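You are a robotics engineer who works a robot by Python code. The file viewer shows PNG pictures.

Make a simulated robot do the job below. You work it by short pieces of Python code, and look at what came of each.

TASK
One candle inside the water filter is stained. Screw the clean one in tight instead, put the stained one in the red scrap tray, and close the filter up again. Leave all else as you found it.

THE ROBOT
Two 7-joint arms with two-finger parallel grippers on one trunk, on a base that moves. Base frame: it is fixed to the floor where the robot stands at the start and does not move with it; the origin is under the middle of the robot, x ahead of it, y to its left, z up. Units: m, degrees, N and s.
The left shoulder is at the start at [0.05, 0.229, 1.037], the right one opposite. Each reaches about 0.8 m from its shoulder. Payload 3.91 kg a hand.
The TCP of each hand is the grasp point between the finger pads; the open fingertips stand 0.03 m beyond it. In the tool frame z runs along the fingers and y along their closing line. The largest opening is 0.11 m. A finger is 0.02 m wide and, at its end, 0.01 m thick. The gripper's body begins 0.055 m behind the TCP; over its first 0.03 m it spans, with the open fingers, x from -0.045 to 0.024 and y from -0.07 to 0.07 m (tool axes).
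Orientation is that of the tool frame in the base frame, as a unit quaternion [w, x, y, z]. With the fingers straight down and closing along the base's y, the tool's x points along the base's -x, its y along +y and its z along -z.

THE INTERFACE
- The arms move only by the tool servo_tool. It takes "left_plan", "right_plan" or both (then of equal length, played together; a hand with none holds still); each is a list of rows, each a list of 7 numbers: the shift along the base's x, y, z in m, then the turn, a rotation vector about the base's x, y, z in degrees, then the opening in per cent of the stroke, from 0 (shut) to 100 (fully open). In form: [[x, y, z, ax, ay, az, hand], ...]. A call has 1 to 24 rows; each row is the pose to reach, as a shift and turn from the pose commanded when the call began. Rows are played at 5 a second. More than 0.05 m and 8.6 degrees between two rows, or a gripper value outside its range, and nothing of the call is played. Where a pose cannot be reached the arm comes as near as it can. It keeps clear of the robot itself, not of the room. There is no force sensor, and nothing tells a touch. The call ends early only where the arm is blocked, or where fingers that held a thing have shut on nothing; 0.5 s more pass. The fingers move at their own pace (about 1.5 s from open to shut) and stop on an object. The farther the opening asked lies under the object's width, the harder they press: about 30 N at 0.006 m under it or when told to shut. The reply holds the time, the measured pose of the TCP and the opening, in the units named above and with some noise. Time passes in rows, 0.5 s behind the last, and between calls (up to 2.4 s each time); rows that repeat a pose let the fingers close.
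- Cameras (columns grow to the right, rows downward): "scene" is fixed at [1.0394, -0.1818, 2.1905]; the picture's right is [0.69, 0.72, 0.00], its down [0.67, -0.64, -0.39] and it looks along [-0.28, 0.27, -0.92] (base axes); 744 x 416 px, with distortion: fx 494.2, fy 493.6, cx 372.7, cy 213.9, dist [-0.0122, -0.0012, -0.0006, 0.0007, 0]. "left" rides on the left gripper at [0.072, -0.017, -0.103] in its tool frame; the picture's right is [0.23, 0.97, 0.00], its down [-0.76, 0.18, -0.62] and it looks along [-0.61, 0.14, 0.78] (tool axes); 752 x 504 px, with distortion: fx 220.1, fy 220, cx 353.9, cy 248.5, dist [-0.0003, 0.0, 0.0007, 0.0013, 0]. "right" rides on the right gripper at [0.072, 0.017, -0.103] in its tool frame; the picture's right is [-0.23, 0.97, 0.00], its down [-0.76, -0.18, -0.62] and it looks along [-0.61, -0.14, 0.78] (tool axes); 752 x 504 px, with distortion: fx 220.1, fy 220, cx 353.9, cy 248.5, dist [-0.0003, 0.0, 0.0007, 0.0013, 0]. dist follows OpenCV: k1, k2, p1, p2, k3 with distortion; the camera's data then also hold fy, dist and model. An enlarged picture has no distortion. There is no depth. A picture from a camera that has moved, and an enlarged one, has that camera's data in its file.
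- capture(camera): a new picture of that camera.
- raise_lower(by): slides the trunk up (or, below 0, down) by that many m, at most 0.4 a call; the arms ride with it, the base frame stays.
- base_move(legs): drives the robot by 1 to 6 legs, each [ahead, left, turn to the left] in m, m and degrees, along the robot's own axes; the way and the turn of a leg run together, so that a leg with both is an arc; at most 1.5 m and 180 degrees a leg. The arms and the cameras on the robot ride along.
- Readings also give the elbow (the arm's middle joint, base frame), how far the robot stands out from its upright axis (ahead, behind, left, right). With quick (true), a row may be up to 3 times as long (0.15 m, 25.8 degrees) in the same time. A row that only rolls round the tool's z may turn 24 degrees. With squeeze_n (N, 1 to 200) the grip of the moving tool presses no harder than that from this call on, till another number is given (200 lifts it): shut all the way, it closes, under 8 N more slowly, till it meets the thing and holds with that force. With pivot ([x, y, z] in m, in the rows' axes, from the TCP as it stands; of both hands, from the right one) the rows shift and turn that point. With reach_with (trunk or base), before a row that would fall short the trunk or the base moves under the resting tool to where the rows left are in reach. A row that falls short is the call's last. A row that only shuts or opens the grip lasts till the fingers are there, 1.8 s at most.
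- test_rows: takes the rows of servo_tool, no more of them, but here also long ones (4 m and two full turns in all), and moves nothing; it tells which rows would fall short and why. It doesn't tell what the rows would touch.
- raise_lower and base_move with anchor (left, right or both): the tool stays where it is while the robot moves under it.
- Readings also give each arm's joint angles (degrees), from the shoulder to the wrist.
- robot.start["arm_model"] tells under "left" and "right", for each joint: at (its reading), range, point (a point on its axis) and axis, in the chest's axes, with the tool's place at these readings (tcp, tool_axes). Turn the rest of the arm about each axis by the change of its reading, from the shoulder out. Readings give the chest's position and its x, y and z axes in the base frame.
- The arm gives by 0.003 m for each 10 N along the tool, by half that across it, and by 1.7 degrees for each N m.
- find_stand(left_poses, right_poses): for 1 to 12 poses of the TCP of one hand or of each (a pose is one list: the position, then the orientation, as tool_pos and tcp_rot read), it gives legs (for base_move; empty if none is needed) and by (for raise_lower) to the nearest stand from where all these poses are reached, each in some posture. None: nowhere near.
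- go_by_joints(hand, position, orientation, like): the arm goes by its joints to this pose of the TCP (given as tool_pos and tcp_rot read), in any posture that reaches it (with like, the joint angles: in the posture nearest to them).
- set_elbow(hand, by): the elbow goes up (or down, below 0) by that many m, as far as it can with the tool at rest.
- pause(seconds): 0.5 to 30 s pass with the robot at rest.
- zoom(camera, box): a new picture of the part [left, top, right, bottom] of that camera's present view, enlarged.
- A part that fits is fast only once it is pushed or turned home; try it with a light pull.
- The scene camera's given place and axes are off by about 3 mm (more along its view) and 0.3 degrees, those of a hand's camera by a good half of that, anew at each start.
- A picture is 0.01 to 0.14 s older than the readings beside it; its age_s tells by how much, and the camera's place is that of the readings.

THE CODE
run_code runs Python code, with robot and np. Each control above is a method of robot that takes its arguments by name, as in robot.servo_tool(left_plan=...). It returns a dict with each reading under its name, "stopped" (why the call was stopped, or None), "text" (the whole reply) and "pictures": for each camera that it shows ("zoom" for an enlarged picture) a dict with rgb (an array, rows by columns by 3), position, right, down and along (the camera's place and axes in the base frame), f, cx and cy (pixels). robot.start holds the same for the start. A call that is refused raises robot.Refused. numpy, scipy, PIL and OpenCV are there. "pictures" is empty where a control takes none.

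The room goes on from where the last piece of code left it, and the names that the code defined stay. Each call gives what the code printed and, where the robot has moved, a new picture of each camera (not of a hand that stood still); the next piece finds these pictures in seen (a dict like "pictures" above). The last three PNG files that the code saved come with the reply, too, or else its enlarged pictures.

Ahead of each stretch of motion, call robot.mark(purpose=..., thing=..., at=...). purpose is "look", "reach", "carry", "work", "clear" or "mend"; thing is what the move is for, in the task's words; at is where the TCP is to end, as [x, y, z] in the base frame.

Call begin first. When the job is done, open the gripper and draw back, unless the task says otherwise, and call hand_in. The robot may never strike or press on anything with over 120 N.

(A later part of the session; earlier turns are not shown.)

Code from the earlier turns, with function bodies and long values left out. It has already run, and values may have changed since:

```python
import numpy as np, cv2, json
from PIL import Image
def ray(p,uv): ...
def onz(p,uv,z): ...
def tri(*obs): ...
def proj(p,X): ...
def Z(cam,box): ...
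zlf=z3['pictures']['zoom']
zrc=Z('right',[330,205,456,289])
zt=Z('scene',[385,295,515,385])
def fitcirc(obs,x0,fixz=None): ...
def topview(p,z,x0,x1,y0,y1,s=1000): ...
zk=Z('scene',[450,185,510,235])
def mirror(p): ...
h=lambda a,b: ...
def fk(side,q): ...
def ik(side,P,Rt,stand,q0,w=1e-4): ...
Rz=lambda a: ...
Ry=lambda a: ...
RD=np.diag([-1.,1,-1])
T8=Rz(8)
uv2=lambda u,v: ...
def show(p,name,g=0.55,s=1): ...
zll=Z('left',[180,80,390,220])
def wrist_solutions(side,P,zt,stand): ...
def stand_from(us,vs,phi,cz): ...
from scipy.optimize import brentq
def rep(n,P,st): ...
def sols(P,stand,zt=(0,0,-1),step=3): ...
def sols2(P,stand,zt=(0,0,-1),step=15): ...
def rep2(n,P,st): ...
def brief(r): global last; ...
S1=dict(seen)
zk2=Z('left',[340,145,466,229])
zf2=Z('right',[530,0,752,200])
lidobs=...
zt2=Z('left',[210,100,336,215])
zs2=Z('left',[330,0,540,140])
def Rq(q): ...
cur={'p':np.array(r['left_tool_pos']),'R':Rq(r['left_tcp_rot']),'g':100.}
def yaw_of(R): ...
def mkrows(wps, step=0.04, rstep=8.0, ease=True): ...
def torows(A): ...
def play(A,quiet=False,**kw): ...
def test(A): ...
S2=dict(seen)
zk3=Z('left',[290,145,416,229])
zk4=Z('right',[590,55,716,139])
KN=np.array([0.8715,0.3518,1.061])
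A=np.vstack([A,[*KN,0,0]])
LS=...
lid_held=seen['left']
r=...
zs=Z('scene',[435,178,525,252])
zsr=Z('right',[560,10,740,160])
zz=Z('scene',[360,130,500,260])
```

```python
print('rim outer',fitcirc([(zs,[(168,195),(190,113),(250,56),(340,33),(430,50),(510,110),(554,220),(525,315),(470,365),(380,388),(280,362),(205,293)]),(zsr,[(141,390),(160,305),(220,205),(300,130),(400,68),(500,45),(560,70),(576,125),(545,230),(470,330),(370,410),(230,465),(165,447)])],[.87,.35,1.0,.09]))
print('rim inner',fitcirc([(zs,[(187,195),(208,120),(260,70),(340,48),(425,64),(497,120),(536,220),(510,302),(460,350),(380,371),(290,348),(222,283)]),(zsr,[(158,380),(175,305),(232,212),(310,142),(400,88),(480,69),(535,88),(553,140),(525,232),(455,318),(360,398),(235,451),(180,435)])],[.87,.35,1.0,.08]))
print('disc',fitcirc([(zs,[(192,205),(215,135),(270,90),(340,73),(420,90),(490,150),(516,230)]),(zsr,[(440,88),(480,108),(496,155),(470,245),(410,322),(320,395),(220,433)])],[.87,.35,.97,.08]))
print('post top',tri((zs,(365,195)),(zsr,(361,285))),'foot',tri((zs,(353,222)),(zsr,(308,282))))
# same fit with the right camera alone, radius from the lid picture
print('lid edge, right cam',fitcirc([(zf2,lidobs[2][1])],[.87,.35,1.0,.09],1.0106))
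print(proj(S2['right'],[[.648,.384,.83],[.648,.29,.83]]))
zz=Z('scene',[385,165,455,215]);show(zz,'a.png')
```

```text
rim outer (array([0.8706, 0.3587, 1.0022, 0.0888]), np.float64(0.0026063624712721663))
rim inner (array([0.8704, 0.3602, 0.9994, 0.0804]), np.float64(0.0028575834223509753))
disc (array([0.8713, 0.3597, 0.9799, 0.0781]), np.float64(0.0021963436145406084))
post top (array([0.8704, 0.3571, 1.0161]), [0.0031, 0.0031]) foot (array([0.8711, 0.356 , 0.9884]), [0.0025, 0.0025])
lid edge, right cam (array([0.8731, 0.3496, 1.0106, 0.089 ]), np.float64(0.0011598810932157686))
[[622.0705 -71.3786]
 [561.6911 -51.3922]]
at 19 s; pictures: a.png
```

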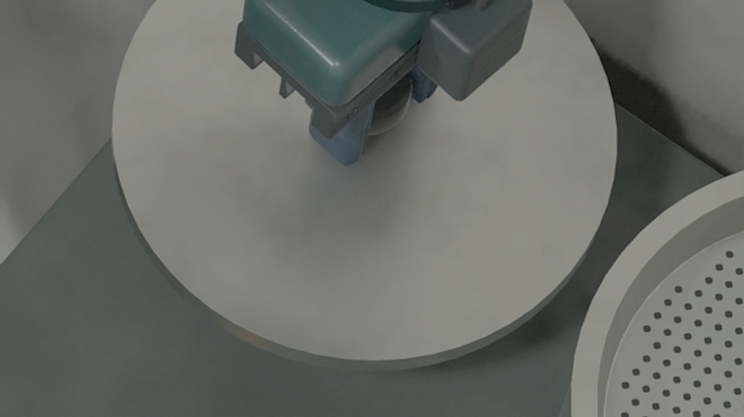

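```python
ztc=Z('left',[430,20,556,104]);show(ztc,'a.png')
ztr=Z('left',[30,150,230,283]);show(ztr,'b.png',.7)
rimS=[(168,195),(190,113),(250,56),(340,33),(430,50),(510,110),(554,220),(525,315),(470,365),(380,388),(280,362),(205,293)]
rimR=[(141,390),(160,305),(220,205),(300,130),(400,68),(500,45),(560,70),(576,125),(545,230),(470,330),(370,410),(230,465),(165,447)]
def z_for_axis(p,pts,y=0.3518):
    z=brentq(lambda z:fitcirc([(p,pts)],[.87,.35,1,.08],z)[0][1]-y,.9,1.1);return fitcirc([(p,pts)],[.87,.35,1,.08],z)
print('lid scene',z_for_axis(*lidobs[1]),'rim scene',z_for_axis(zs,rimS),'rim right',z_for_axis(zsr,rimR))
def ony(p,uv,y):
    o,d=ray(p,uv);return o+d*(y-o[1])/d[1]
print('knob scene',ony(zk,(380,199),.3518),'post',ony(zs,(365,195),.3518),ony(zsr,(361,285),.3518),'foot',ony(zs,(353,222),.3518),ony(zsr,(308,282),.3518))
```

```text
lid scene (array([0.8714, 0.3518, 1.0264, 0.0919]), np.float64(0.0007873478605157368)) rim scene (array([0.8709, 0.3518, 1.0224, 0.0874]), np.float64(0.000734864059127637)) rim right (array([0.872 , 0.3518, 1.0071, 0.0881]), np.float64(0.0006405828276231837))
knob scene [0.871  0.3518 1.0579] post [0.8704 0.3518 1.0328] [0.8716 0.3518 1.0184] foot [0.8711 0.3518 1.002 ] [0.8721 0.3518 0.9903]
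at 19 s; pictures: a.png, b.png
```

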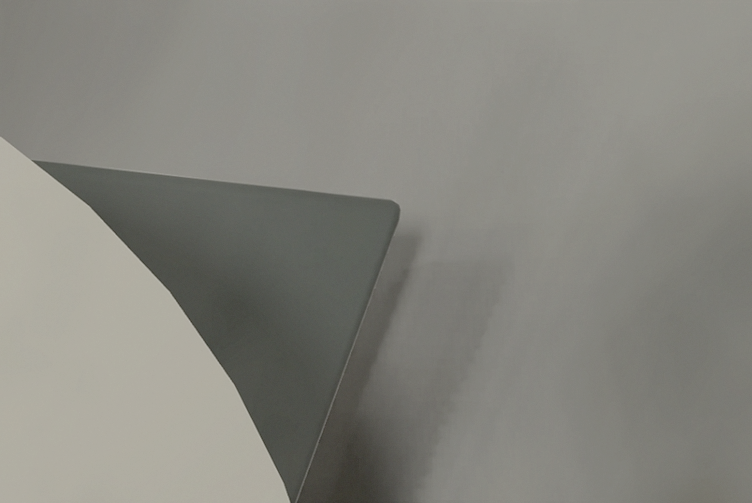

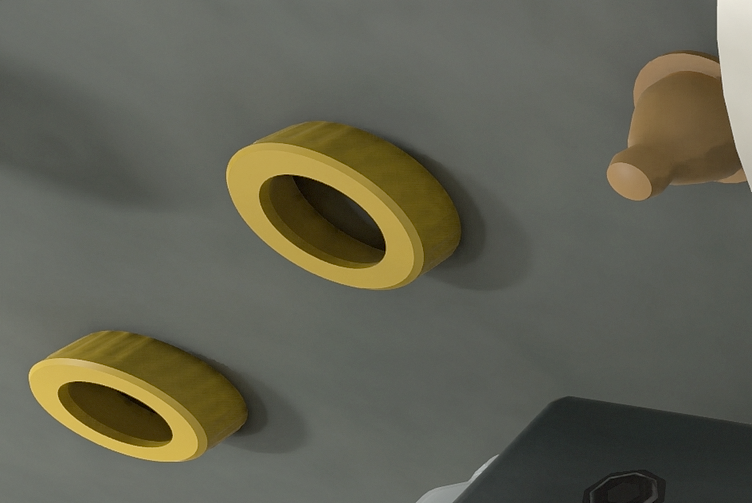

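```python
print('corner',tri((ztc,(402,202)),(zll,(719,311))))
X,e=tri((ztr,(629,181)),(zs2,(117,109)),(zlf,(199,43)));print('teat tip',X,e)
print('teat base',fitcirc([(zs2,[(80,120),(90,85),(115,70),(140,85),(150,118),(140,152),(114,168),(90,153)]),(ztr,[(633,100),(638,76),(658,57),(690,53),(718,63)])],[.69,.245,.767,.02]))
print('ring top',tri((ztr,(322,220)),(S1['left'],(304,50)),(zrc,(623,183))))
for z in (.76,.763,.766): print('ring foot',fitcirc([(ztr,[(290,126),(330,121),(380,137),(425,170),(455,210),(460,238)])],[.74,.14,.767,.02],z))
for z in (.776,.779,.782): print('ring top',fitcirc([(ztr,[(226,172),(240,148),(280,142),(340,161),(395,205),(424,255),(410,282),(370,290),(300,268),(245,220)])],[.74,.14,.767,.02],z))
```

```text
corner (array([0.5387, 0.4722, 0.7632]), [0.0001, 0.0001])
teat tip [0.6955 0.2456 0.8023] [0.0005, 0.0011, 0.0007]
teat base (array([0.6952, 0.245 , 0.7623, 0.0187]), np.float64(0.00044362121216027736))
ring top (array([0.7445, 0.141 , 0.7772]), [0.0002, 0.0007, 0.0008])
ring foot (array([0.7459, 0.1403, 0.76  , 0.0241]), np.float64(0.00016094468621687154))
ring foot (array([0.7437, 0.1433, 0.763 , 0.0238]), np.float64(0.00015885086983294464))
ring foot (array([0.7415, 0.1462, 0.766 , 0.0235]), np.float64(0.00015675705364952275))
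ring top (array([0.7456, 0.1409, 0.776 , 0.0241]), np.float64(0.0003710826710923734))
ring top (array([0.7433, 0.1441, 0.779 , 0.0237]), np.float64(0.0003658951222998016))
ring top (array([0.7409, 0.1472, 0.782 , 0.0234]), np.float64(0.0003607075731120541))
at 19 s; pictures: none, as the robot has not moved
```

```python
LD=np.array([LS[0],LS[1],0.8215])
robot.mark(purpose='carry',thing='lid of the water filter',at=LD.tolist())
A=np.array([[LD[0],LD[1],z,0,0] for z in (0.872,0.852,0.836,0.827,0.823,0.8215)])
r=play(A);lid_set_r=r;lid_set_pic=r['pictures']['left']
robot.mark(purpose='clear',thing='lid of the water filter',at=[LD[0],LD[1],0.87])
r=play([[*LD,0,45]]);lid_rel_pic=r['pictures']['left']
Image.fromarray(np.hstack([p['rgb'][:280,200:510] for p in (lid_held,lid_set_pic,lid_rel_pic)])).save('a.png')
A=mkrows([([LD[0],LD[1],0.90],0,45),([0.69,0.375,1.04],0,45),([0.75,0.365,1.085],0,42),([0.83,0.356,1.085],0,40),([0.8715,0.3518,1.07],0,38)],step=0.04)
if test(A):
    robot.mark(purpose='reach',thing='sieve inside the water filter',at=[0.8715,0.3518,1.024])
    r=play(A)
    zp=Z('left',[290,145,416,229]);show(zp,'b.png',.7)
```

```text
t 20.2 cmd [0.6479 0.3839 0.8215] 0.0 pos [0.6487, 0.3839, 0.8224] yaw -0.1 z-axis [ 0.  0. -1.] gap 0.0267 q [104.9, 26.2, 146.0, 105.1, -89.9, -26.5, -124.1] elbow uv [0.7378 0.1615 1.2826] chest [0.3913, -0.1148, 1.2246]
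Traceback (most recent call last):
  File "code24", line 5, in <module>
    r=play(A);lid_set_r=r;lid_set_pic=r['pictures']['left']
                                      ~~~~~~~~~~~~~^^^^^^^^
KeyError: 'left'
at 20 s; pictures: scene, left
```

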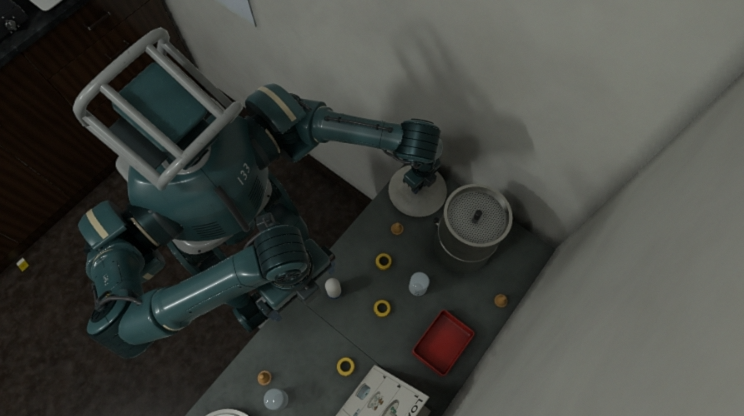

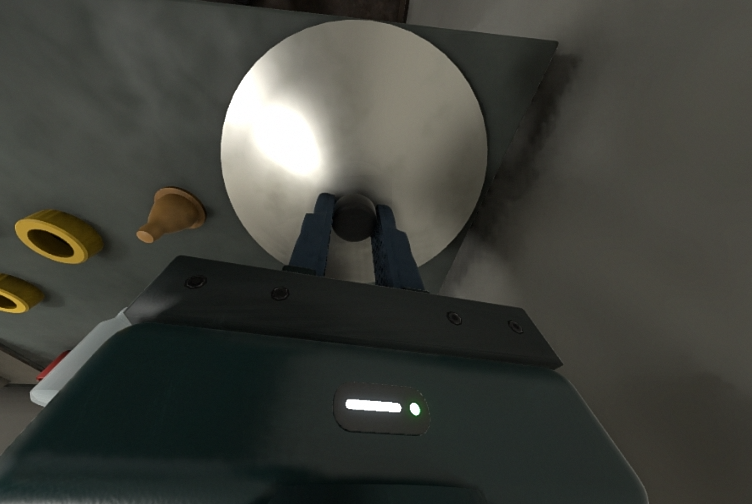

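```python
lid_set_r=last;lid_set_pic=seen['left']
def cap(c): return robot.capture(camera=c)['pictures'][c]
zls=Z('scene',[380,170,460,225]);show(zls,'a.png')
def edgepts(p,c,r0,r1,angs,sign=-1):
    g=cv2.GaussianBlur(p['rgb'].astype(np.float32).mean(2),(0,0),.8);out=[]
    from scipy.ndimage import map_coordinates
    for a in np.radians(angs):
        rr=np.arange(r0,r1,.2);v=map_coordinates(g,[c[1]+rr*np.sin(a),c[0]+rr*np.cos(a)],order=3)
        i=np.argmax(sign*np.gradient(v));out.append((c[0]+rr[i]*np.cos(a),c[1]+rr[i]*np.sin(a)))
    return np.array(out)
for p in (lid_held,lid_set_pic): print(edgepts(p,(354,153),122,145,[180,225,255,285,315]).round(1).tolist())
```

```text
[[220.4, 153.0], [259.0, 58.0], [319.4, 23.8], [388.7, 23.6], [448.8, 58.2]]
[[220.4, 153.0], [259.2, 58.2], [319.4, 23.8], [388.7, 23.6], [448.6, 58.4]]
at 20 s; pictures: a.png
```

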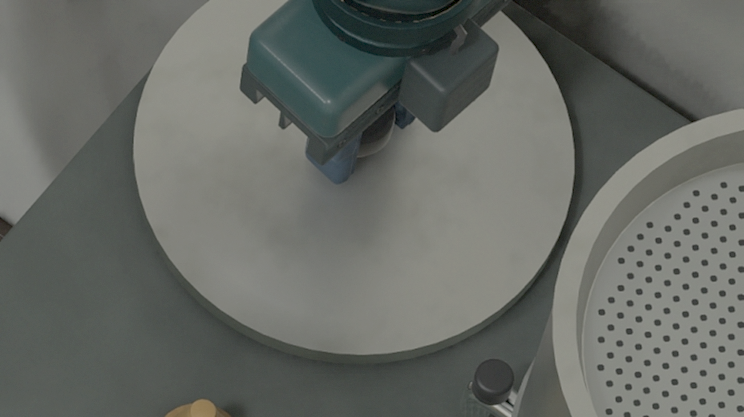

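```python
robot.mark(purpose='clear',thing='lid of the water filter',at=LD.tolist())
r=play([[*LD,0,42]]);lid_rel_pic=cap('left')
print(edgepts(lid_rel_pic,(354,153),122,145,[180,225,255,285,315]).round(1).tolist())
A=mkrows([([LD[0],LD[1],0.90],0,42),([0.69,0.375,1.04],0,42),([0.75,0.365,1.085],0,42),([0.83,0.356,1.085],0,38),([0.8715,0.3518,1.07],0,38)],step=0.04)
if test(A):
    robot.mark(purpose='reach',thing='sieve inside the water filter',at=[0.8715,0.3518,1.024])
    r=play(A)
    zp=Z('left',[290,145,416,229]);show(zp,'b.png',.7)
obs=[(0.695,0.245,.019),(0.7445,0.141,.024),(0.842,0.04,.024),(0.869,0.159,.027),(0.707,-0.025,.024),(1.063,.31,.019),(0.885,-0.14,.024),(.871,.352,.09),(.648,.384,.094),(.752,-.325,.019),(.765,.335,.012)]
st=(.39,-.114,0,1.226)
for x in np.arange(.62,.98,.02):
  for y in np.arange(-.24,.30,.02):
    u,v,_=T8.T@[x,y,0]
    c=min(np.hypot(x-a,y-b)-rr for a,b,rr in obs);c=min(c,0.96-u if v>-.2 else .92-u)
    if c>0.088 and u>0.64:
        print('%.2f %.2f clear %.3f edge %.3f'%(x,y,c,u-.6),end='');rep2('',[x,y,.80],st)
```

```text
t 21.0 cmd [0.6479 0.3839 0.8215] 0.0 pos [0.6478, 0.3843, 0.8217] yaw -0.1 z-axis [-0.002  0.    -1.   ] gap 0.0456 q [104.9, 26.4, 145.9, 105.1, -90.0, -26.6, -124.2] elbow uv [0.7392 0.1613 1.2801] chest [0.3912, -0.115, 1.2246]
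[[222.6, 153.0], [260.7, 59.7], [319.9, 25.9], [388.0, 26.1], [446.1, 60.9]]
every row is in reach
t 23.8 cmd [0.8715 0.3518 1.07  ] 0.0 pos [0.871, 0.3508, 1.0696] yaw 0.1 z-axis [-0.004  0.004 -1.   ] gap 0.0426 q [114.4, -5.7, 118.4, 79.9, -120.4, -71.4, -62.9] elbow uv [ 0.7303 -0.0012  1.3462] chest [0.3913, -0.1149, 1.2239]
0.64 0.08 clear 0.097 edge 0.045            ..........## #########... j4 126.0 max elbow v 0.28
0.64 0.10 clear 0.088 edge 0.048            ...........# #########... j4 127.0 max elbow v 0.29
0.68 -0.22 clear 0.108 edge 0.043            ...........# #########... j4 86.0 max elbow v -0.01
0.68 -0.20 clear 0.125 edge 0.046            ...........# #########... j4 90.0 max elbow v 0.01
0.68 -0.18 clear 0.133 edge 0.048            ...........# ##########.. j4 93.0 max elbow v 0.03
0.68 -0.16 clear 0.114 edge 0.051            ...........# ##########.. j4 97.0 max elbow v 0.05
0.68 -0.14 clear 0.094 edge 0.054            ..........## ##########.. j4 100.0 max elbow v 0.07
0.70 -0.22 clear 0.098 edge 0.063            ...........# #########... j4 82.0 max elbow v -0.02
0.70 -0.20 clear 0.116 edge 0.065            ...........# ##########.. j4 87.0 max elbow v 0.01
0.70 -0.18 clear 0.131 edge 0.068            ...........# ##########.. j4 90.0 max elbow v 0.02
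0.70 -0.16 clear 0.111 edge 0.071            ...........# ##########.. j4 94.0 max elbow v 0.04
0.70 -0.14 clear 0.091 edge 0.074            ...........# ##########.. j4 97.0 max elbow v 0.06
0.72 -0.22 clear 0.091 edge 0.082            ............ #########... j4 79.0 max elbow v -0.02
0.72 -0.20 clear 0.110 edge 0.085            ...........# ##########.. j4 83.0 max elbow v 0.0
0.72 -0.18 clear 0.129 edge 0.088            ...........# ##########.. j4 87.0 max elbow v 0.02
0.72 -0.16 clear 0.112 edge 0.091            ...........# ##########.. j4 90.0 max elbow v 0.04
0.72 -0.14 clear 0.092 edge 0.094            ...........# ##########.. j4 94.0 max elbow v 0.06
0.74 -0.20 clear 0.107 edge 0.105            ............ ##########.. j4 79.0 max elbow v -0.0
0.74 -0.18 clear 0.126 edge 0.108            ...........# ##########.. j4 83.0 max elbow v 0.02
0.74 -0.16 clear 0.115 edge 0.111            ...........# ##########.. j4 87.0 max elbow v 0.04
0.74 -0.14 clear 0.096 edge 0.113            ...........# ##########.. j4 90.0 max elbow v 0.06
0.76 -0.20 clear 0.106 edge 0.125            ............ ##########.. j4 75.0 max elbow v -0.01
0.76 -0.18 clear 0.107 edge 0.128            ...........# ##########.. j4 79.0 max elbow v 0.01
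0.76 -0.16 clear 0.103 edge 0.130            ...........# ##########.. j4 83.0 max elbow v 0.03
0.76 -0.14 clear 0.101 edge 0.133            ...........# ##########.. j4 86.0 max elbow v 0.05
0.78 -0.22 clear 0.090 edge 0.142            ............ ##########.. j4 66.0 max elbow v -0.04
0.78 -0.20 clear 0.097 edge 0.145            ............ ##########.. j4 71.0 max elbow v -0.01
0.78 -0.18 clear 0.088 edge 0.147            ............ ##########.. j4 75.0 max elbow v 0.01
0.80 -0.22 clear 0.093 edge 0.162            ............ ##########.. j4 61.0 max elbow v -0.04
0.82 -0.24 clear 0.090 edge 0.179            ............ .########... j4 49.0 max elbow v -0.08
at 24 s; pictures: scene, left, b.png
```

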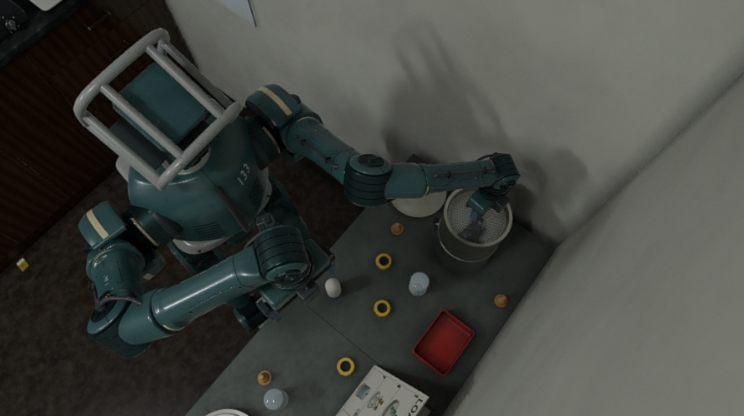

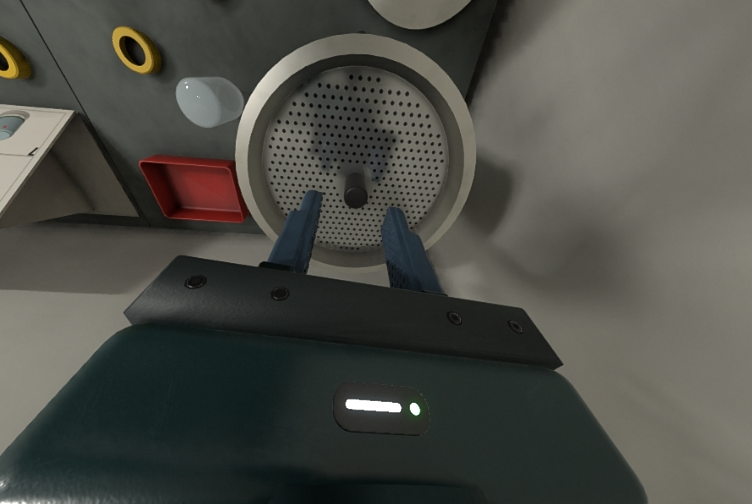

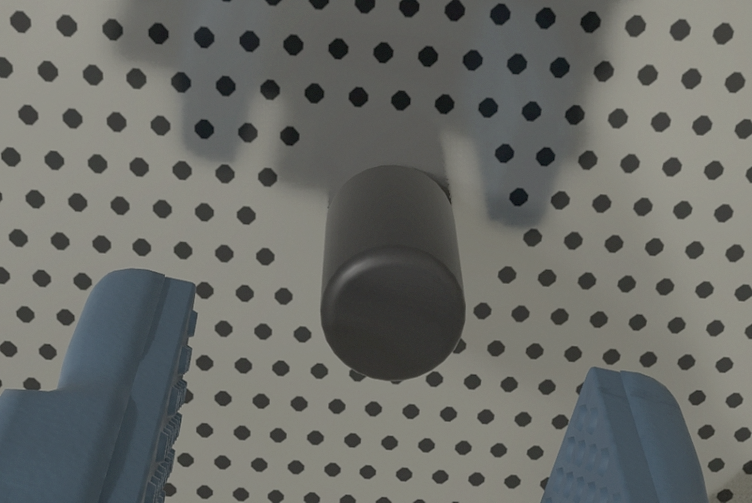

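```python
S3=dict(seen)
def z_for_x(p,pts,x=0.8705,lo=.9,hi=1.04):
    z=brentq(lambda z:fitcirc([(p,pts)],[.87,.35,1,.02],z)[0][0]-x,lo,hi);return fitcirc([(p,pts)],[.87,.35,1,.02],z)
print('post top',z_for_x(zp,[(321,315),(332,350),(360,373),(395,380),(432,370),(456,345),(465,312)]))
print('post foot',z_for_x(zp,[(329,205),(345,182),(370,168),(395,165),(422,172),(443,190)]))
pts=edgepts(S3['left'],(356,150),108,130,list(range(150,390,12)));print('rim',z_for_x(S3['left'],pts))
for z in (1.0,1.005,1.01): print(fitcirc([(S3['left'],[(247,155),(262,100),(300,65),(357,53),(420,72),(452,110),(464,160),(450,212),(262,208)])],[.87,.35,1,.02],z))
print('disc',z_for_x(S3['left'],[(264,155),(278,108),(310,79),(357,67),(410,84),(438,117),(448,160),(435,203),(277,200)]))
for P in ([.87,.352,1.08],[.87,.25,1.08],[.87,.15,1.05],[.87,.12,.96],[.85,.05,.93],[.80,-.05,.93],[.76,-.15,.92],[.74,-.17,.8]): rep2(str(P),P,st)
test(mkrows([([.8715,.3518,1.08],0,0),([.87,.2,1.08],0,0),([.87,.12,.97],0,0),([.85,.05,.93],0,0),([.76,-.15,.92],0,0),([.74,-.17,.8],0,0)]))
```

```text
Traceback (most recent call last):
  File "code27", line 5, in <module>
    print('post top',z_for_x(zp,[(321,315),(332,350),(360,373),(395,380),(432,370),(456,345),(465,312)]))
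                     ~~~~~~~^^^^^^^^^^^^^^^^^^^^^^^^^^^^^^^^^^^^^^^^^^^^^^^^^^^^^^^^^^^^^^^^^^^^^^^^^^^^
  File "code27", line 4, in z_for_x
    z=brentq(lambda z:fitcirc([(p,pts)],[.87,.35,1,.02],z)[0][0]-x,lo,hi);return fitcirc([(p,pts)],[.87,.35,1,.02],z)
ValueError: f(a) and f(b) must have different signs
at 24 s; pictures: none, as the robot has not moved
```

```python
def circ(p,pts,z):
    X=np.array([onz(p,uv,z) for uv in pts]);s=np.linalg.lstsq(np.c_[2*X[:,:2],np.ones(len(X))],(X[:,:2]**2).sum(1),rcond=None)[0]
    rr=np.sqrt(s[2]+s[0]**2+s[1]**2);return np.array([s[0],s[1],z,rr,np.std(np.hypot(X[:,0]-s[0],X[:,1]-s[1]))])
def z_for_x(p,pts,x=0.8705,lo=.85,hi=1.04):
    return circ(p,pts,brentq(lambda z:circ(p,pts,z)[0]-x,lo,hi))
print('post top',z_for_x(zp,[(321,315),(332,350),(360,373),(395,380),(432,370),(456,345),(465,312)]))
print('post foot',z_for_x(zp,[(329,205),(345,182),(370,168),(395,165),(422,172),(443,190)]))
pts=edgepts(S3['left'],(356,150),108,130,list(range(150,390,12)));print('rim',z_for_x(S3['left'],pts))
print('rim in',z_for_x(S3['left'],[(247,155),(262,100),(300,65),(357,53),(420,72),(452,110),(464,160),(450,212),(262,208)]))
print('disc',z_for_x(S3['left'],[(264,155),(278,108),(310,79),(357,67),(410,84),(438,117),(448,160),(435,203),(277,200)]))
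for P in ([.87,.352,1.08],[.87,.25,1.08],[.87,.15,1.05],[.87,.12,.96],[.85,.05,.93],[.80,-.05,.93],[.76,-.15,.92],[.74,-.17,.8]): rep2(str(P),P,st)
test(mkrows([([.8715,.3518,1.08],0,0),([.87,.2,1.08],0,0),([.87,.12,.97],0,0),([.85,.05,.93],0,0),([.76,-.15,.92],0,0),([.74,-.17,.8],0,0)]))
```

```text
post top [0.8705 0.352  1.0174 0.0092 0.    ]
post foot [0.8705 0.352  0.9893 0.0096 0.    ]
rim [0.8705 0.3516 1.0063 0.0916 0.0001]
rim in [0.8705 0.3522 1.0009 0.085  0.001 ]
disc [0.8705 0.3528 0.9808 0.0789 0.0008]
  [0.87, 0.352, 1.08] ..#######... ....####.... j4 80.0 max elbow v 0.31
  [0.87, 0.25, 1.08] ..###....... .....####... j4 92.0 max elbow v 0.29
  [0.87, 0.15, 1.05] ............ ....#####... j4 98.0 max elbow v 0.26
  [0.87, 0.12, 0.96] ............ ...#######.. j4 96.0 max elbow v 0.24
  [0.85, 0.05, 0.93] ............ ...#######.. j4 99.0 max elbow v 0.2
  [0.8, -0.05, 0.93] ............ ...#######.. j4 103.0 max elbow v 0.13
  [0.76, -0.15, 0.92] ............ ...########. j4 98.0 max elbow v 0.05
  [0.74, -0.17, 0.8] ...........# ##########.. j4 85.0 max elbow v 0.03
left hand would fall short: row 6, 7, 8, 9, 10, 11, 12, 13, 14, 15, 16, 17, 18, 19, 20 (row 6: the arm would meet the robot's body; short by 0.018 m and 0.0 degrees; another posture of the arm reaches the last pose; with reach_with the robot looks for a place from which the rows are in reach)
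at 24 s; pictures: scene
```

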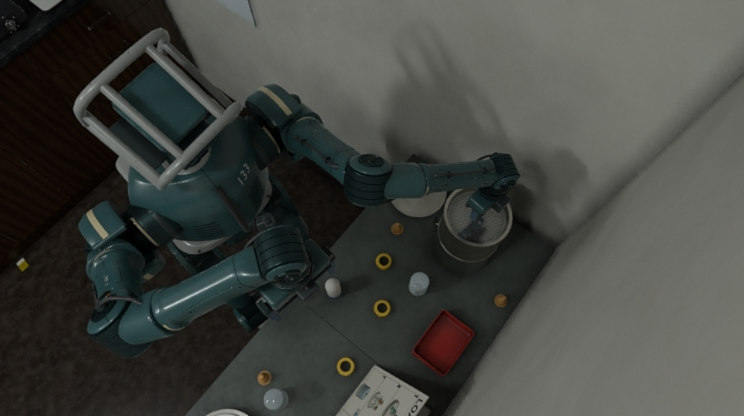

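```python
SP=np.array([0.8712,0.3520,1.024])
robot.mark(purpose='reach',thing='sieve inside the water filter',at=SP.tolist())
A=mkrows([(SP,0,33)],step=0.02)
r=play(np.vstack([A,[*SP,0,0]]),squeeze_n=30);sieve_grasp=r;sieve_pic0=cap('left')
if not r['stopped'] and 0.013<r['left_finger_gap']<0.021:
    robot.mark(purpose='carry',thing='sieve inside the water filter',at=[0.74,-0.17,0.803])
    r=play(np.array([[*SP[:2],z,0,0] for z in (1.028,1.038,1.054,1.074,1.092,1.10)]))
def stand_now():
    c=last['chest position'];return (c[0],c[1],np.degrees(np.arctan2(last['chest axes'][0][1],last['chest axes'][0][0])),c[2])
def fkw(q):
    s=stand_now();Rc=Rz(s[2]);c=np.array([s[0],s[1],s[3]]);p,R,pts=fk('left',q);return Rc@p+c,Rc@R,[Rc@a+c for a in pts]
def simj(q0,q1):
    for t in np.linspace(0,1,11):
        p,R,pts=fkw(q0+(q1-q0)*t);print('%.1f'%t,'tcp',p,'v %.2f'%(T8.T@p)[1],'tilt %.0f'%np.degrees(np.arccos(-R[2,2])),'yaw %.0f'%yaw_of(R),'elbow uv',T8.T@pts[3],'wrist',pts[5])
q0=np.array(last['left_joint angles'])
for like in ([40,0,-60,95,40,-90,-60],[35,20,-75,95,70,-80,-60]):
    q1,e,el=ik('left',[.76,-.15,.93],RD,stand_now(),np.array(like,float));print(q1,e);simj(q0,q1)
```

```text
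t 25.7 cmd [0.8712 0.352  1.024 ] 0.0 pos [0.8701, 0.3506, 1.0248] yaw 0.2 z-axis [-0.002  0.002 -1.   ] gap 0.0172 q [110.0, -5.0, 120.3, 80.3, -116.7, -67.4, -64.4] elbow uv [0.7415 0.0019 1.3212] chest [0.3912, -0.1149, 1.2239]
t 27.4 cmd [0.8712 0.352  1.1   ] 0.0 pos [0.8723, 0.3516, 1.1001] yaw 0.2 z-axis [-0.002  0.002 -1.   ] gap 0.0172 q [116.4, -6.4, 115.7, 79.1, -121.3, -75.3, -62.4] elbow uv [ 0.7283 -0.002   1.3576] chest [0.3913, -0.1149, 1.2247]
[  43.5647    2.5229  -60.2083   98.8717   42.6431 -115.       72.2192] 2.1224433653133885e-07
0.0 tcp [0.8717 0.3503 1.0986] v 0.23 tilt 0 yaw 0 elbow uv [ 0.7292 -0.0036  1.3549] wrist [0.8724 0.35   1.2886]
0.1 tcp [0.8596 0.4078 1.1278] v 0.28 tilt 9 yaw 25 elbow uv [0.7426 0.0012 1.3238] wrist [0.8371 0.3873 1.3153]
0.2 tcp [0.8605 0.4469 1.1793] v 0.32 tilt 22 yaw 44 elbow uv [0.7523 0.0046 1.2917] wrist [0.8116 0.3953 1.3555]
0.3 tcp [0.8781 0.4554 1.2449] v 0.33 tilt 36 yaw 59 elbow uv [0.7581 0.0068 1.2584] wrist [0.8015 0.3734 1.3982]
0.4 tcp [0.9131 0.4223 1.3079] v 0.29 tilt 49 yaw 69 elbow uv [0.7601 0.0078 1.2239] wrist [0.8074 0.3239 1.4313]
0.5 tcp [0.9591 0.3443 1.346 ] v 0.21 tilt 59 yaw 71 elbow uv [0.758  0.008  1.1882] wrist [0.825  0.2521 1.444 ]
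0.6 tcp [1.0006 0.2295 1.3391] v 0.09 tilt 62 yaw 63 elbow uv [0.7512 0.008  1.1513] wrist [0.8459 0.1653 1.4287]
0.7 tcp [1.0157 0.0974 1.2779] v -0.04 tilt 56 yaw 44 elbow uv [0.7395 0.0083 1.1137] wrist [0.8593 0.0725 1.3829]
0.8 tcp [ 0.9839 -0.0256  1.1711] v -0.16 tilt 43 yaw 24 elbow uv [0.7223 0.0097 1.0763] wrist [ 0.8544 -0.0169  1.3099]
0.9 tcp [ 0.8959 -0.1137  1.0439] v -0.24 tilt 24 yaw 9 elbow uv [0.6994 0.0126 1.0402] wrist [ 0.8226 -0.0936  1.2181]
1.0 tcp [ 0.76 -0.15  0.93] v -0.25 tilt nan yaw -0 elbow uv [0.6711 0.0176 1.0065] wrist [ 0.76   -0.1499  1.12  ]
[  43.5649    2.523   -60.2085   98.8717   42.6434 -114.9998   72.2194] 1.6992272367380434e-07
0.0 tcp [0.8717 0.3503 1.0986] v 0.23 tilt 0 yaw 0 elbow uv [ 0.7292 -0.0036  1.3549] wrist [0.8724 0.35   1.2886]
0.1 tcp [0.8596 0.4078 1.1278] v 0.28 tilt 9 yaw 25 elbow uv [0.7426 0.0012 1.3238] wrist [0.8371 0.3873 1.3153]
0.2 tcp [0.8605 0.4469 1.1793] v 0.32 tilt 22 yaw 44 elbow uv [0.7523 0.0046 1.2917] wrist [0.8116 0.3953 1.3555]
0.3 tcp [0.8781 0.4554 1.2449] v 0.33 tilt 36 yaw 59 elbow uv [0.7581 0.0068 1.2584] wrist [0.8015 0.3734 1.3982]
0.4 tcp [0.9131 0.4223 1.3079] v 0.29 tilt 49 yaw 69 elbow uv [0.7601 0.0078 1.2239] wrist [0.8074 0.3239 1.4313]
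0.5 tcp [0.9591 0.3443 1.346 ] v 0.21 tilt 59 yaw 71 elbow uv [0.758  0.008  1.1882] wrist [0.825  0.2521 1.444 ]
0.6 tcp [1.0006 0.2295 1.3391] v 0.09 tilt 62 yaw 63 elbow uv [0.7512 0.008  1.1513] wrist [0.8459 0.1653 1.4287]
0.7 tcp [1.0157 0.0974 1.2779] v -0.04 tilt 56 yaw 44 elbow uv [0.7395 0.0083 1.1137] wrist [0.8593 0.0725 1.3829]
0.8 tcp [ 0.9839 -0.0256  1.1711] v -0.16 tilt 43 yaw 24 elbow uv [0.7223 0.0097 1.0763] wrist [ 0.8544 -0.0169  1.3099]
0.9 tcp [ 0.8959 -0.1137  1.0439] v -0.24 tilt 24 yaw 9 elbow uv [0.6994 0.0126 1.0402] wrist [ 0.8226 -0.0936  1.2181]
1.0 tcp [ 0.76 -0.15  0.93] v -0.25 tilt nan yaw -0 elbow uv [0.6711 0.0176 1.0065] wrist [ 0.76   -0.1499  1.12  ]
at 27 s; pictures: scene, left
```

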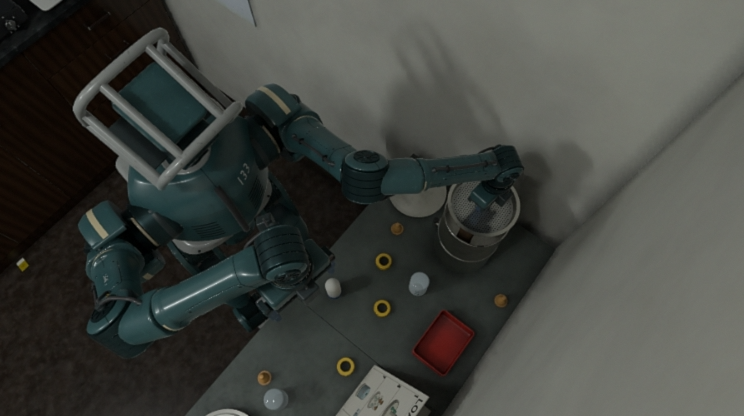

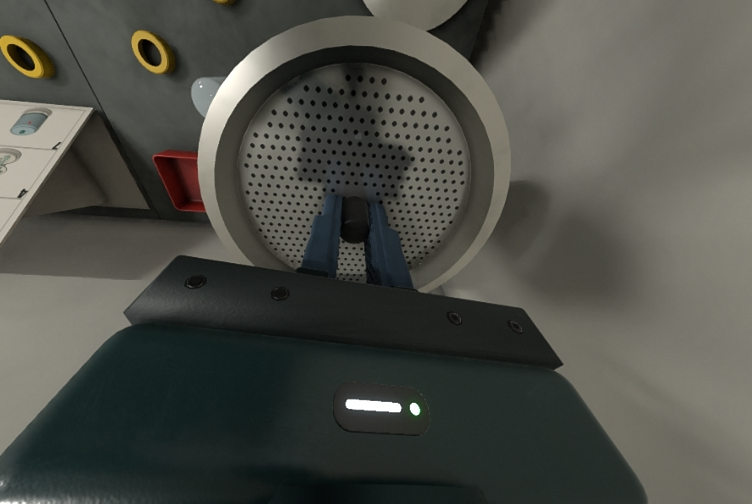

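```python
sieve_pic1=seen['left']
zz=Z('right',[560,5,752,165]);show(zz,'a.png');zsv=zz
zz=Z('scene',[430,170,530,260]);show(zz,'b.png');zss=zz
print('poster top',tri((zt2,(72,130)),(zt,(24,323)),(S3['left'],(74,111))))
print('tray rim',tri((zt2,(243,280)),(zt,(200,258))),tri((zt2,(502,297)),(zt,(342,69))),tri((zt2,(511,463)),(zt,(483,177))))
for wp in ([[.98,.22,1.07],[1.02,.14,.96],[1.0,.03,.94],[.9,-.02,.94],[.76,-.15,.92],[.74,-.17,.81]],
           [[.98,.22,1.07],[1.03,.14,.96],[1.02,.02,.9],[.9,-.02,.88],[.76,-.15,.88],[.74,-.17,.81]],
           [[.95,.22,1.07],[.98,.14,.96],[.96,.03,.92],[.88,-.04,.92],[.76,-.15,.92],[.74,-.17,.81]]):
    A=mkrows([(w,0,0) for w in wp]);print(len(A));test(A)
```

```text
poster top (array([ 0.9397, -0.0791,  0.7731]), [0.0008, 0.0007, 0.0008])
tray rim (array([0.9868, 0.019 , 0.8097]), [0.0004, 0.0004]) (array([0.9664, 0.161 , 0.8051]), [0.0015, 0.0015]) (array([1.0697, 0.175 , 0.8056]), [0.0009, 0.0009])
23
left hand would fall short: row 12, 13, 14, 15, 16, 17, 18, 19, 20, 21, 22, 23 (row 12: joint 2, 3 at its end (1 is at the shoulder); short by 0.01 m and 0.0 degrees; another posture of the arm reaches the last pose; with reach_with the robot looks for a place from which the rows are in reach)
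23
left hand would fall short: row 14, 15, 16, 17, 18, 19, 20, 21, 22, 23 (row 14: joint 2, 3 at its end (1 is at the shoulder); short by 0.036 m and 0.0 degrees; another posture of the arm reaches the last pose; with reach_with the robot looks for a place from which the rows are in reach)
21
left hand would fall short: row 10, 11, 12, 13, 14, 15, 16, 17, 18, 19, 20, 21 (row 10: joint 2, 3 at its end (1 is at the shoulder); short by 0.01 m and 0.0 degrees; another posture of the arm reaches the last pose; with reach_with the robot looks for a place from which the rows are in reach)
at 27 s; pictures: scene, a.png, b.png
```

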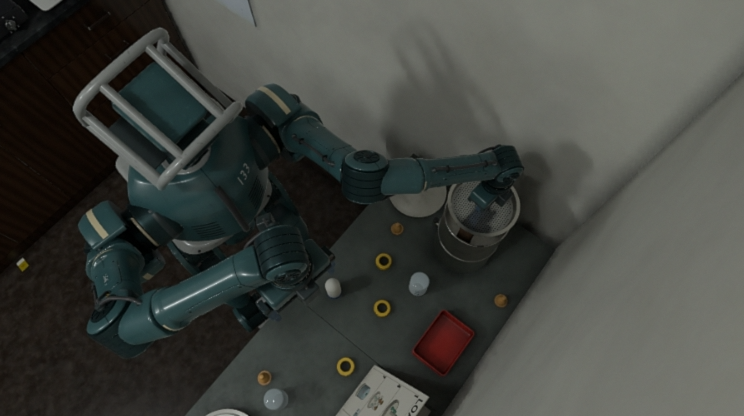

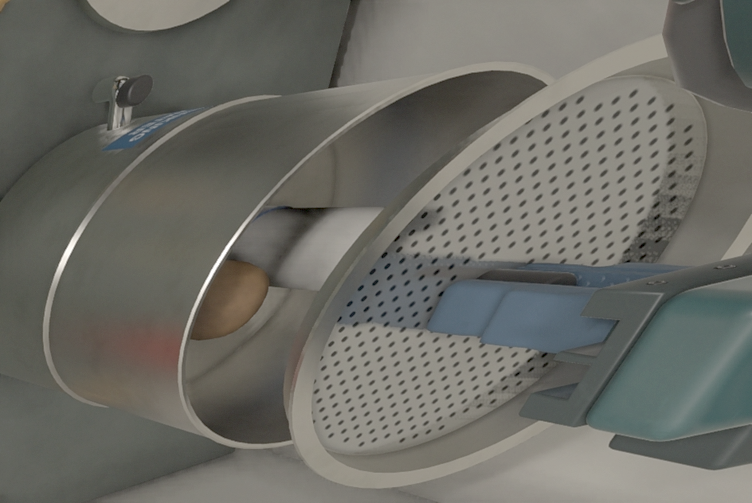

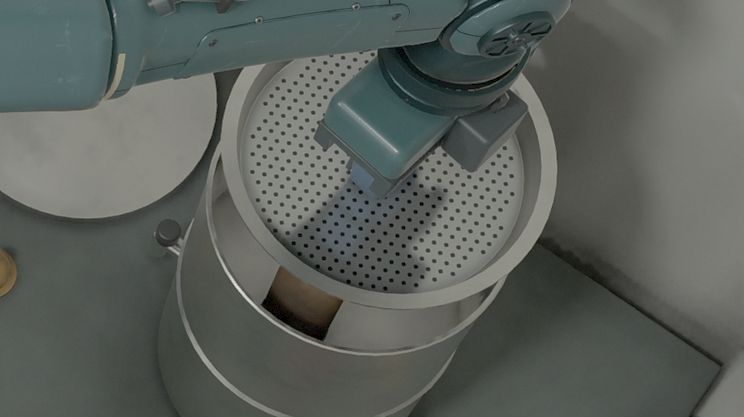

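```python
A=mkrows([([.985,.22,1.09],0,0),([1.012,.187,1.05],0,0),([1.013,.183,.95],0,0)],step=0.04)
if test(A):
    r=play(A)
    if not r['stopped']:
        print(sols2(cur['p'],stand_now()).round(2))
        r=robot.set_elbow(hand='left',by=-0.25);print(r['text']);last=r
        for wp in ([[1.0,.08,.93],[.9,-.03,.93],[.76,-.15,.90],[.74,-.17,.84]],[[.9,.02,.94],[.76,-.15,.90],[.74,-.17,.84]]):
            A=mkrows([(w,0,0) for w in wp]);print(len(A));test(A)
zin_r=Z('right',[540,15,720,150]);show(zin_r,'a.png')
zin_s=Z('scene',[435,178,525,252]);show(zin_s,'b.png')
```

```text
every row is in reach
t 29.9 cmd [1.013 0.183 0.95 ] 0.0 pos [1.0127, 0.1836, 0.9527] yaw 0.2 z-axis [-0.002  0.002 -1.   ] gap 0.0172 q [92.9, -11.5, 122.4, 43.4, -116.3, -71.1, -26.5] elbow uv [ 0.7501 -0.0358  1.2327] chest [0.3916, -0.1146, 1.2281]
[[  96.43   -8.06  136.19   43.     66.39    0.75   -0.02    1.25 -135.  ]
 [  92.17  -11.45  121.47   43.     71.08    0.75   -0.03    1.23 -120.  ]
 [  87.12  -13.64  106.37   43.     76.38    0.75   -0.04    1.21 -105.  ]
 [  81.62  -14.45   91.03   43.     81.94    0.74   -0.05    1.18  -90.  ]
 [  76.09  -13.83   75.68   43.     87.42    0.74   -0.04    1.16  -75.  ]
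 [  70.96  -11.82   60.54   43.     92.51    0.74   -0.03    1.14  -60.  ]
 [  66.57   -8.58   45.76   43.     96.89    0.73   -0.02    1.12  -45.  ]
 [  63.19   -4.36   31.37   43.    100.28    0.73   -0.      1.1   -30.  ]
 [  60.96    0.55   17.3    43.    102.43    0.73    0.02    1.09  -15.  ]
 [  59.99    5.86    3.35   43.    103.16    0.73    0.05    1.09    0.  ]
 [  60.34   11.25  -10.7    43.    102.42    0.73    0.07    1.09   15.  ]
 [  62.05   16.38  -25.11   43.    100.27    0.73    0.09    1.1    30.  ]
 [  65.12   20.93  -40.1    43.     96.88    0.74    0.11    1.12   45.  ]
 [  69.46   24.54  -55.78   43.     92.49    0.74    0.13    1.14   60.  ]
 [  74.84   26.91  -72.11   43.     87.4     0.74    0.14    1.16   75.  ]
 [  80.83   27.81  -88.87   43.     81.92    0.75    0.14    1.18   90.  ]
 [  86.86   27.13 -105.66   43.     76.36    0.75    0.14    1.21  105.  ]
 [  92.35   24.94 -122.07   43.     71.06    0.75    0.13    1.23  120.  ]
 [  96.85   21.48 -137.85   43.     66.38    0.76    0.11    1.25  135.  ]]
clock: 32.4
left_tool_pos: [1.0124, 0.1839, 0.9525]
left_tcp_rot: [-0.002, -0.001, 1.0, 0.001]
left_finger_gap: 0.0172
left_joint angles: [62.3, -2.6, 25.7, 43.5, -24.5, -102.1, -15.7]
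left_elbow: [0.7228, 0.1063, 1.097]
left hand out of reach, approached as far as the arm can: row 1
right_tool_pos: [0.8071, -0.1292, 1.3716]
right_tcp_rot: [0.0, 0.0, 1.0, 0.0]
right_finger_gap: 0.11
right_joint angles: [129.3, 7.5, -84.4, 63.2, -57.3, 115.0, -114.8]
right_elbow: [0.6787, -0.3652, 1.424]
trunk travel left (down, up): [-0.447, 0.056]
robot x, y, heading: [0.391, -0.1136, 0.0]
stands out: [0.666, 0.295, 0.353, 0.315]
chest position: [0.3915, -0.1144, 1.2277]
chest axes: [[1.0, 0.0014, -0.0001], [-0.0014, 1.0, -0.0003], [0.0001, 0.0003, 1.0]]
14
every row is in reach
14
every row is in reach
at 32 s; pictures: scene, left, a.png, b.png
```

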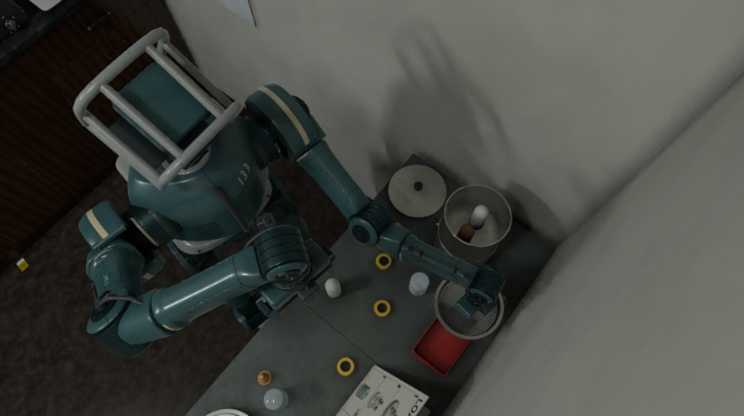

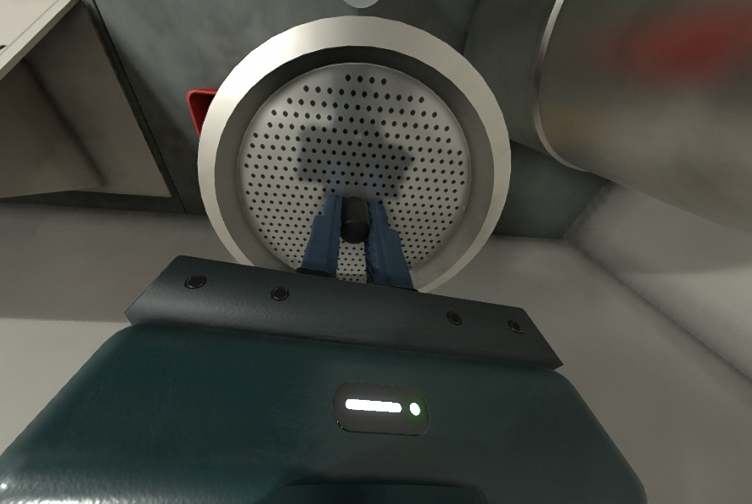

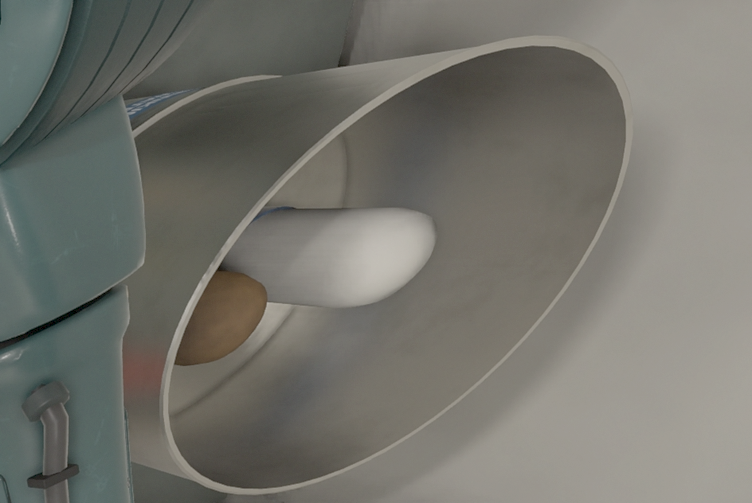

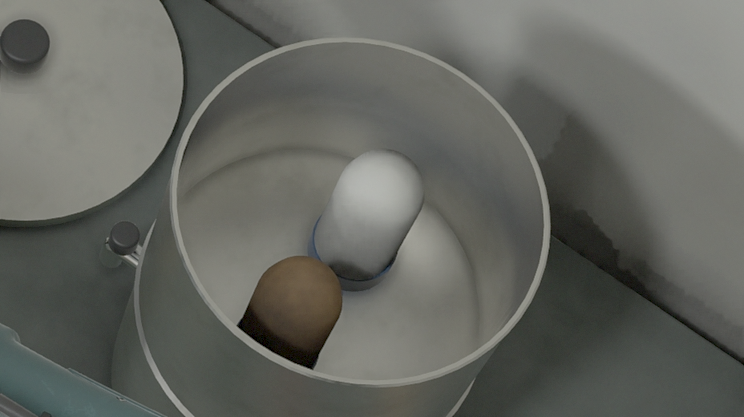

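```python
SS=np.array([.735,-.175,0.825])
robot.mark(purpose='carry',thing='sieve inside the water filter',at=[0.735,-0.175,0.805])
A=mkrows([([.9,.02,.945],0,0),([.77,-.15,.925],0,0),([.74,-.175,.89],0,0),(SS,0,0)])
if test(A): r=play(A)
zd=Z('left',[195,5,515,219]);show(zd,'a.png',.8)
zz=Z('right',[240,30,420,150]);show(zz,'b.png');zsv2=zz
```

```text
every row is in reach
t 38.3 cmd [ 0.735 -0.175  0.825] 0.0 pos [0.734, -0.1757, 0.825] yaw 0.2 z-axis [-0.002 -0.    -1.   ] gap 0.0172 q [57.5, 4.6, -93.5, 88.6, 57.8, -83.9, 86.9] elbow uv [0.7119 0.0208 1.0565] chest [0.3906, -0.1142, 1.2269]
at 38 s; pictures: scene, left, a.png, b.png
```

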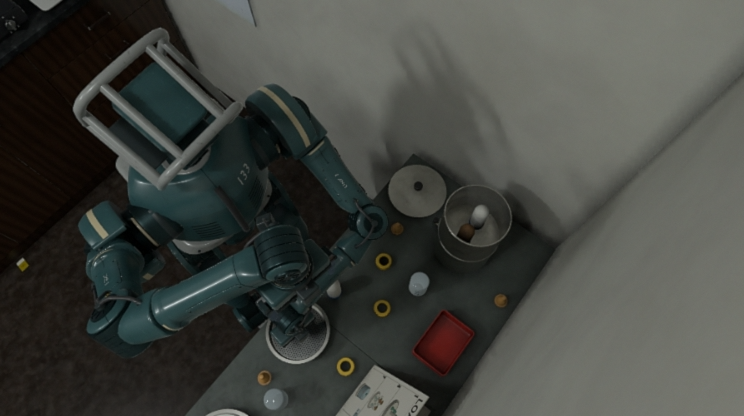

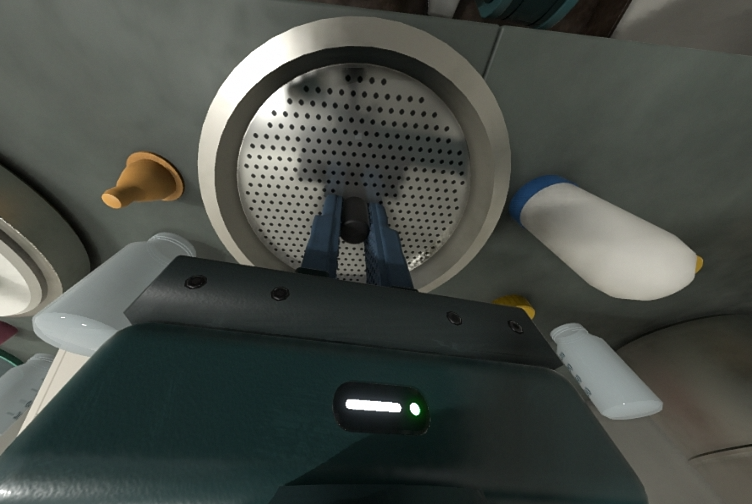

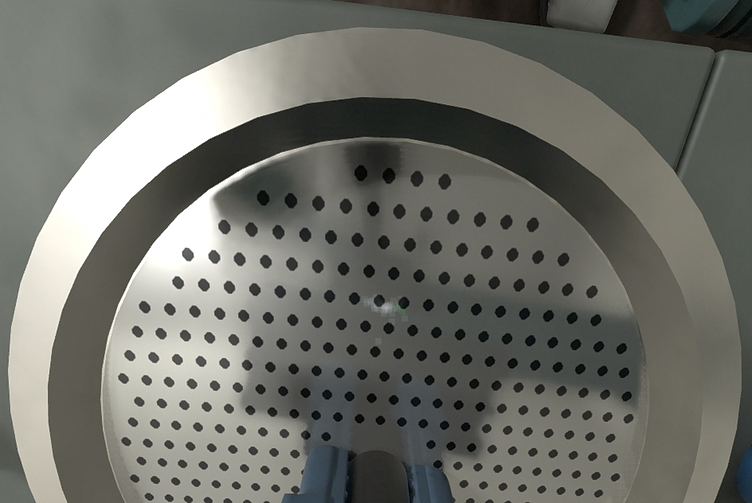

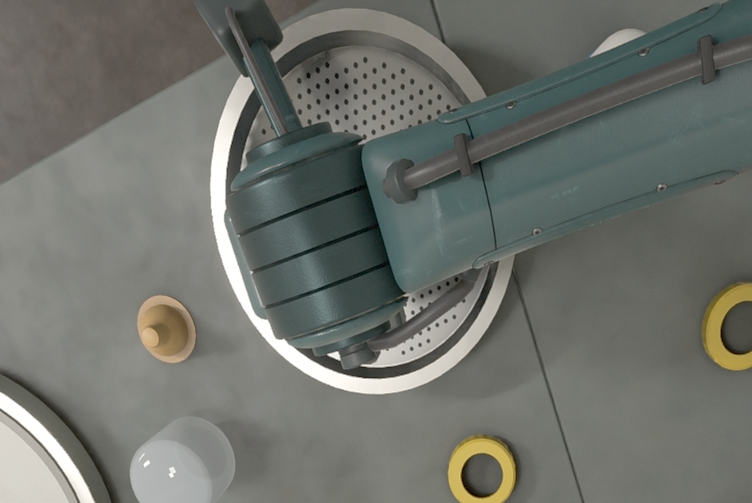

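```python
S4=dict(seen)
fl=[(8,370),(30,252),(100,143),(200,68),(290,37),(385,27),(470,40),(560,77),(640,135),(710,232),(742,370)]
fi=[(47,390),(65,300),(130,192),(225,127),(300,103),(385,97),(470,112),(560,152),(640,230),(690,330)]
fd=[(100,400),(115,315),(165,232),(240,170),(310,145),(385,137),(460,149),(540,188),(600,245),(640,325),(648,400)]
x=circ(zd,fl,.825-.0185);print(x)
print(z_for_x(zd,fi,x[0],.7,.85),z_for_x(zd,fd,x[0],.7,.85))
row=[(143,307),(172,303),(202,299),(232,296)]
for z in (.785,):
    row=[(143,307),(169,310),(196,313),(222,316),(248,319),(274,321),(297,323),(320,325),(343,326),(366,328),(389,329),(412,331),(435,333),(459,335),(483,337)]
    print(np.array([onz(zd,uv,z) for uv in [(178,283),(203,285),(229,287),(254,290),(279,292),(304,294),(329,297),(355,299),(380,301),(404,303),(428,305),(453,307),(477,309),(501,312),(525,314),(548,316),(572,318),(596,320)]]).T)
zcc=Z('left',[490,160,720,314]);show(zcc,'a.png',.8)
zin_r=Z('right',[540,15,720,150]);show(zin_r,'b.png')
```

```text
[ 0.7377 -0.1754  0.8065  0.0942  0.0001]
[ 0.7377 -0.1761  0.8046  0.0858  0.0002] [ 0.7377 -0.1752  0.7865  0.0811  0.0002]
[[ 0.6973  0.6963  0.6953  0.6945  0.6935  0.6925  0.6917  0.6906  0.6896
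   0.6886  0.6876  0.6866  0.6856  0.6849  0.6839  0.6829  0.6819  0.6809]
 [-0.2354 -0.2294 -0.223  -0.2169 -0.2107 -0.2045 -0.1983 -0.1918 -0.1855
  -0.1794 -0.1734 -0.167  -0.1608 -0.1546 -0.1484 -0.1424 -0.1361 -0.1298]
 [ 0.785   0.785   0.785   0.785   0.785   0.785   0.785   0.785   0.785
   0.785   0.785   0.785   0.785   0.785   0.785   0.785   0.785   0.785 ]]
at 38 s; pictures: a.png, b.png
```

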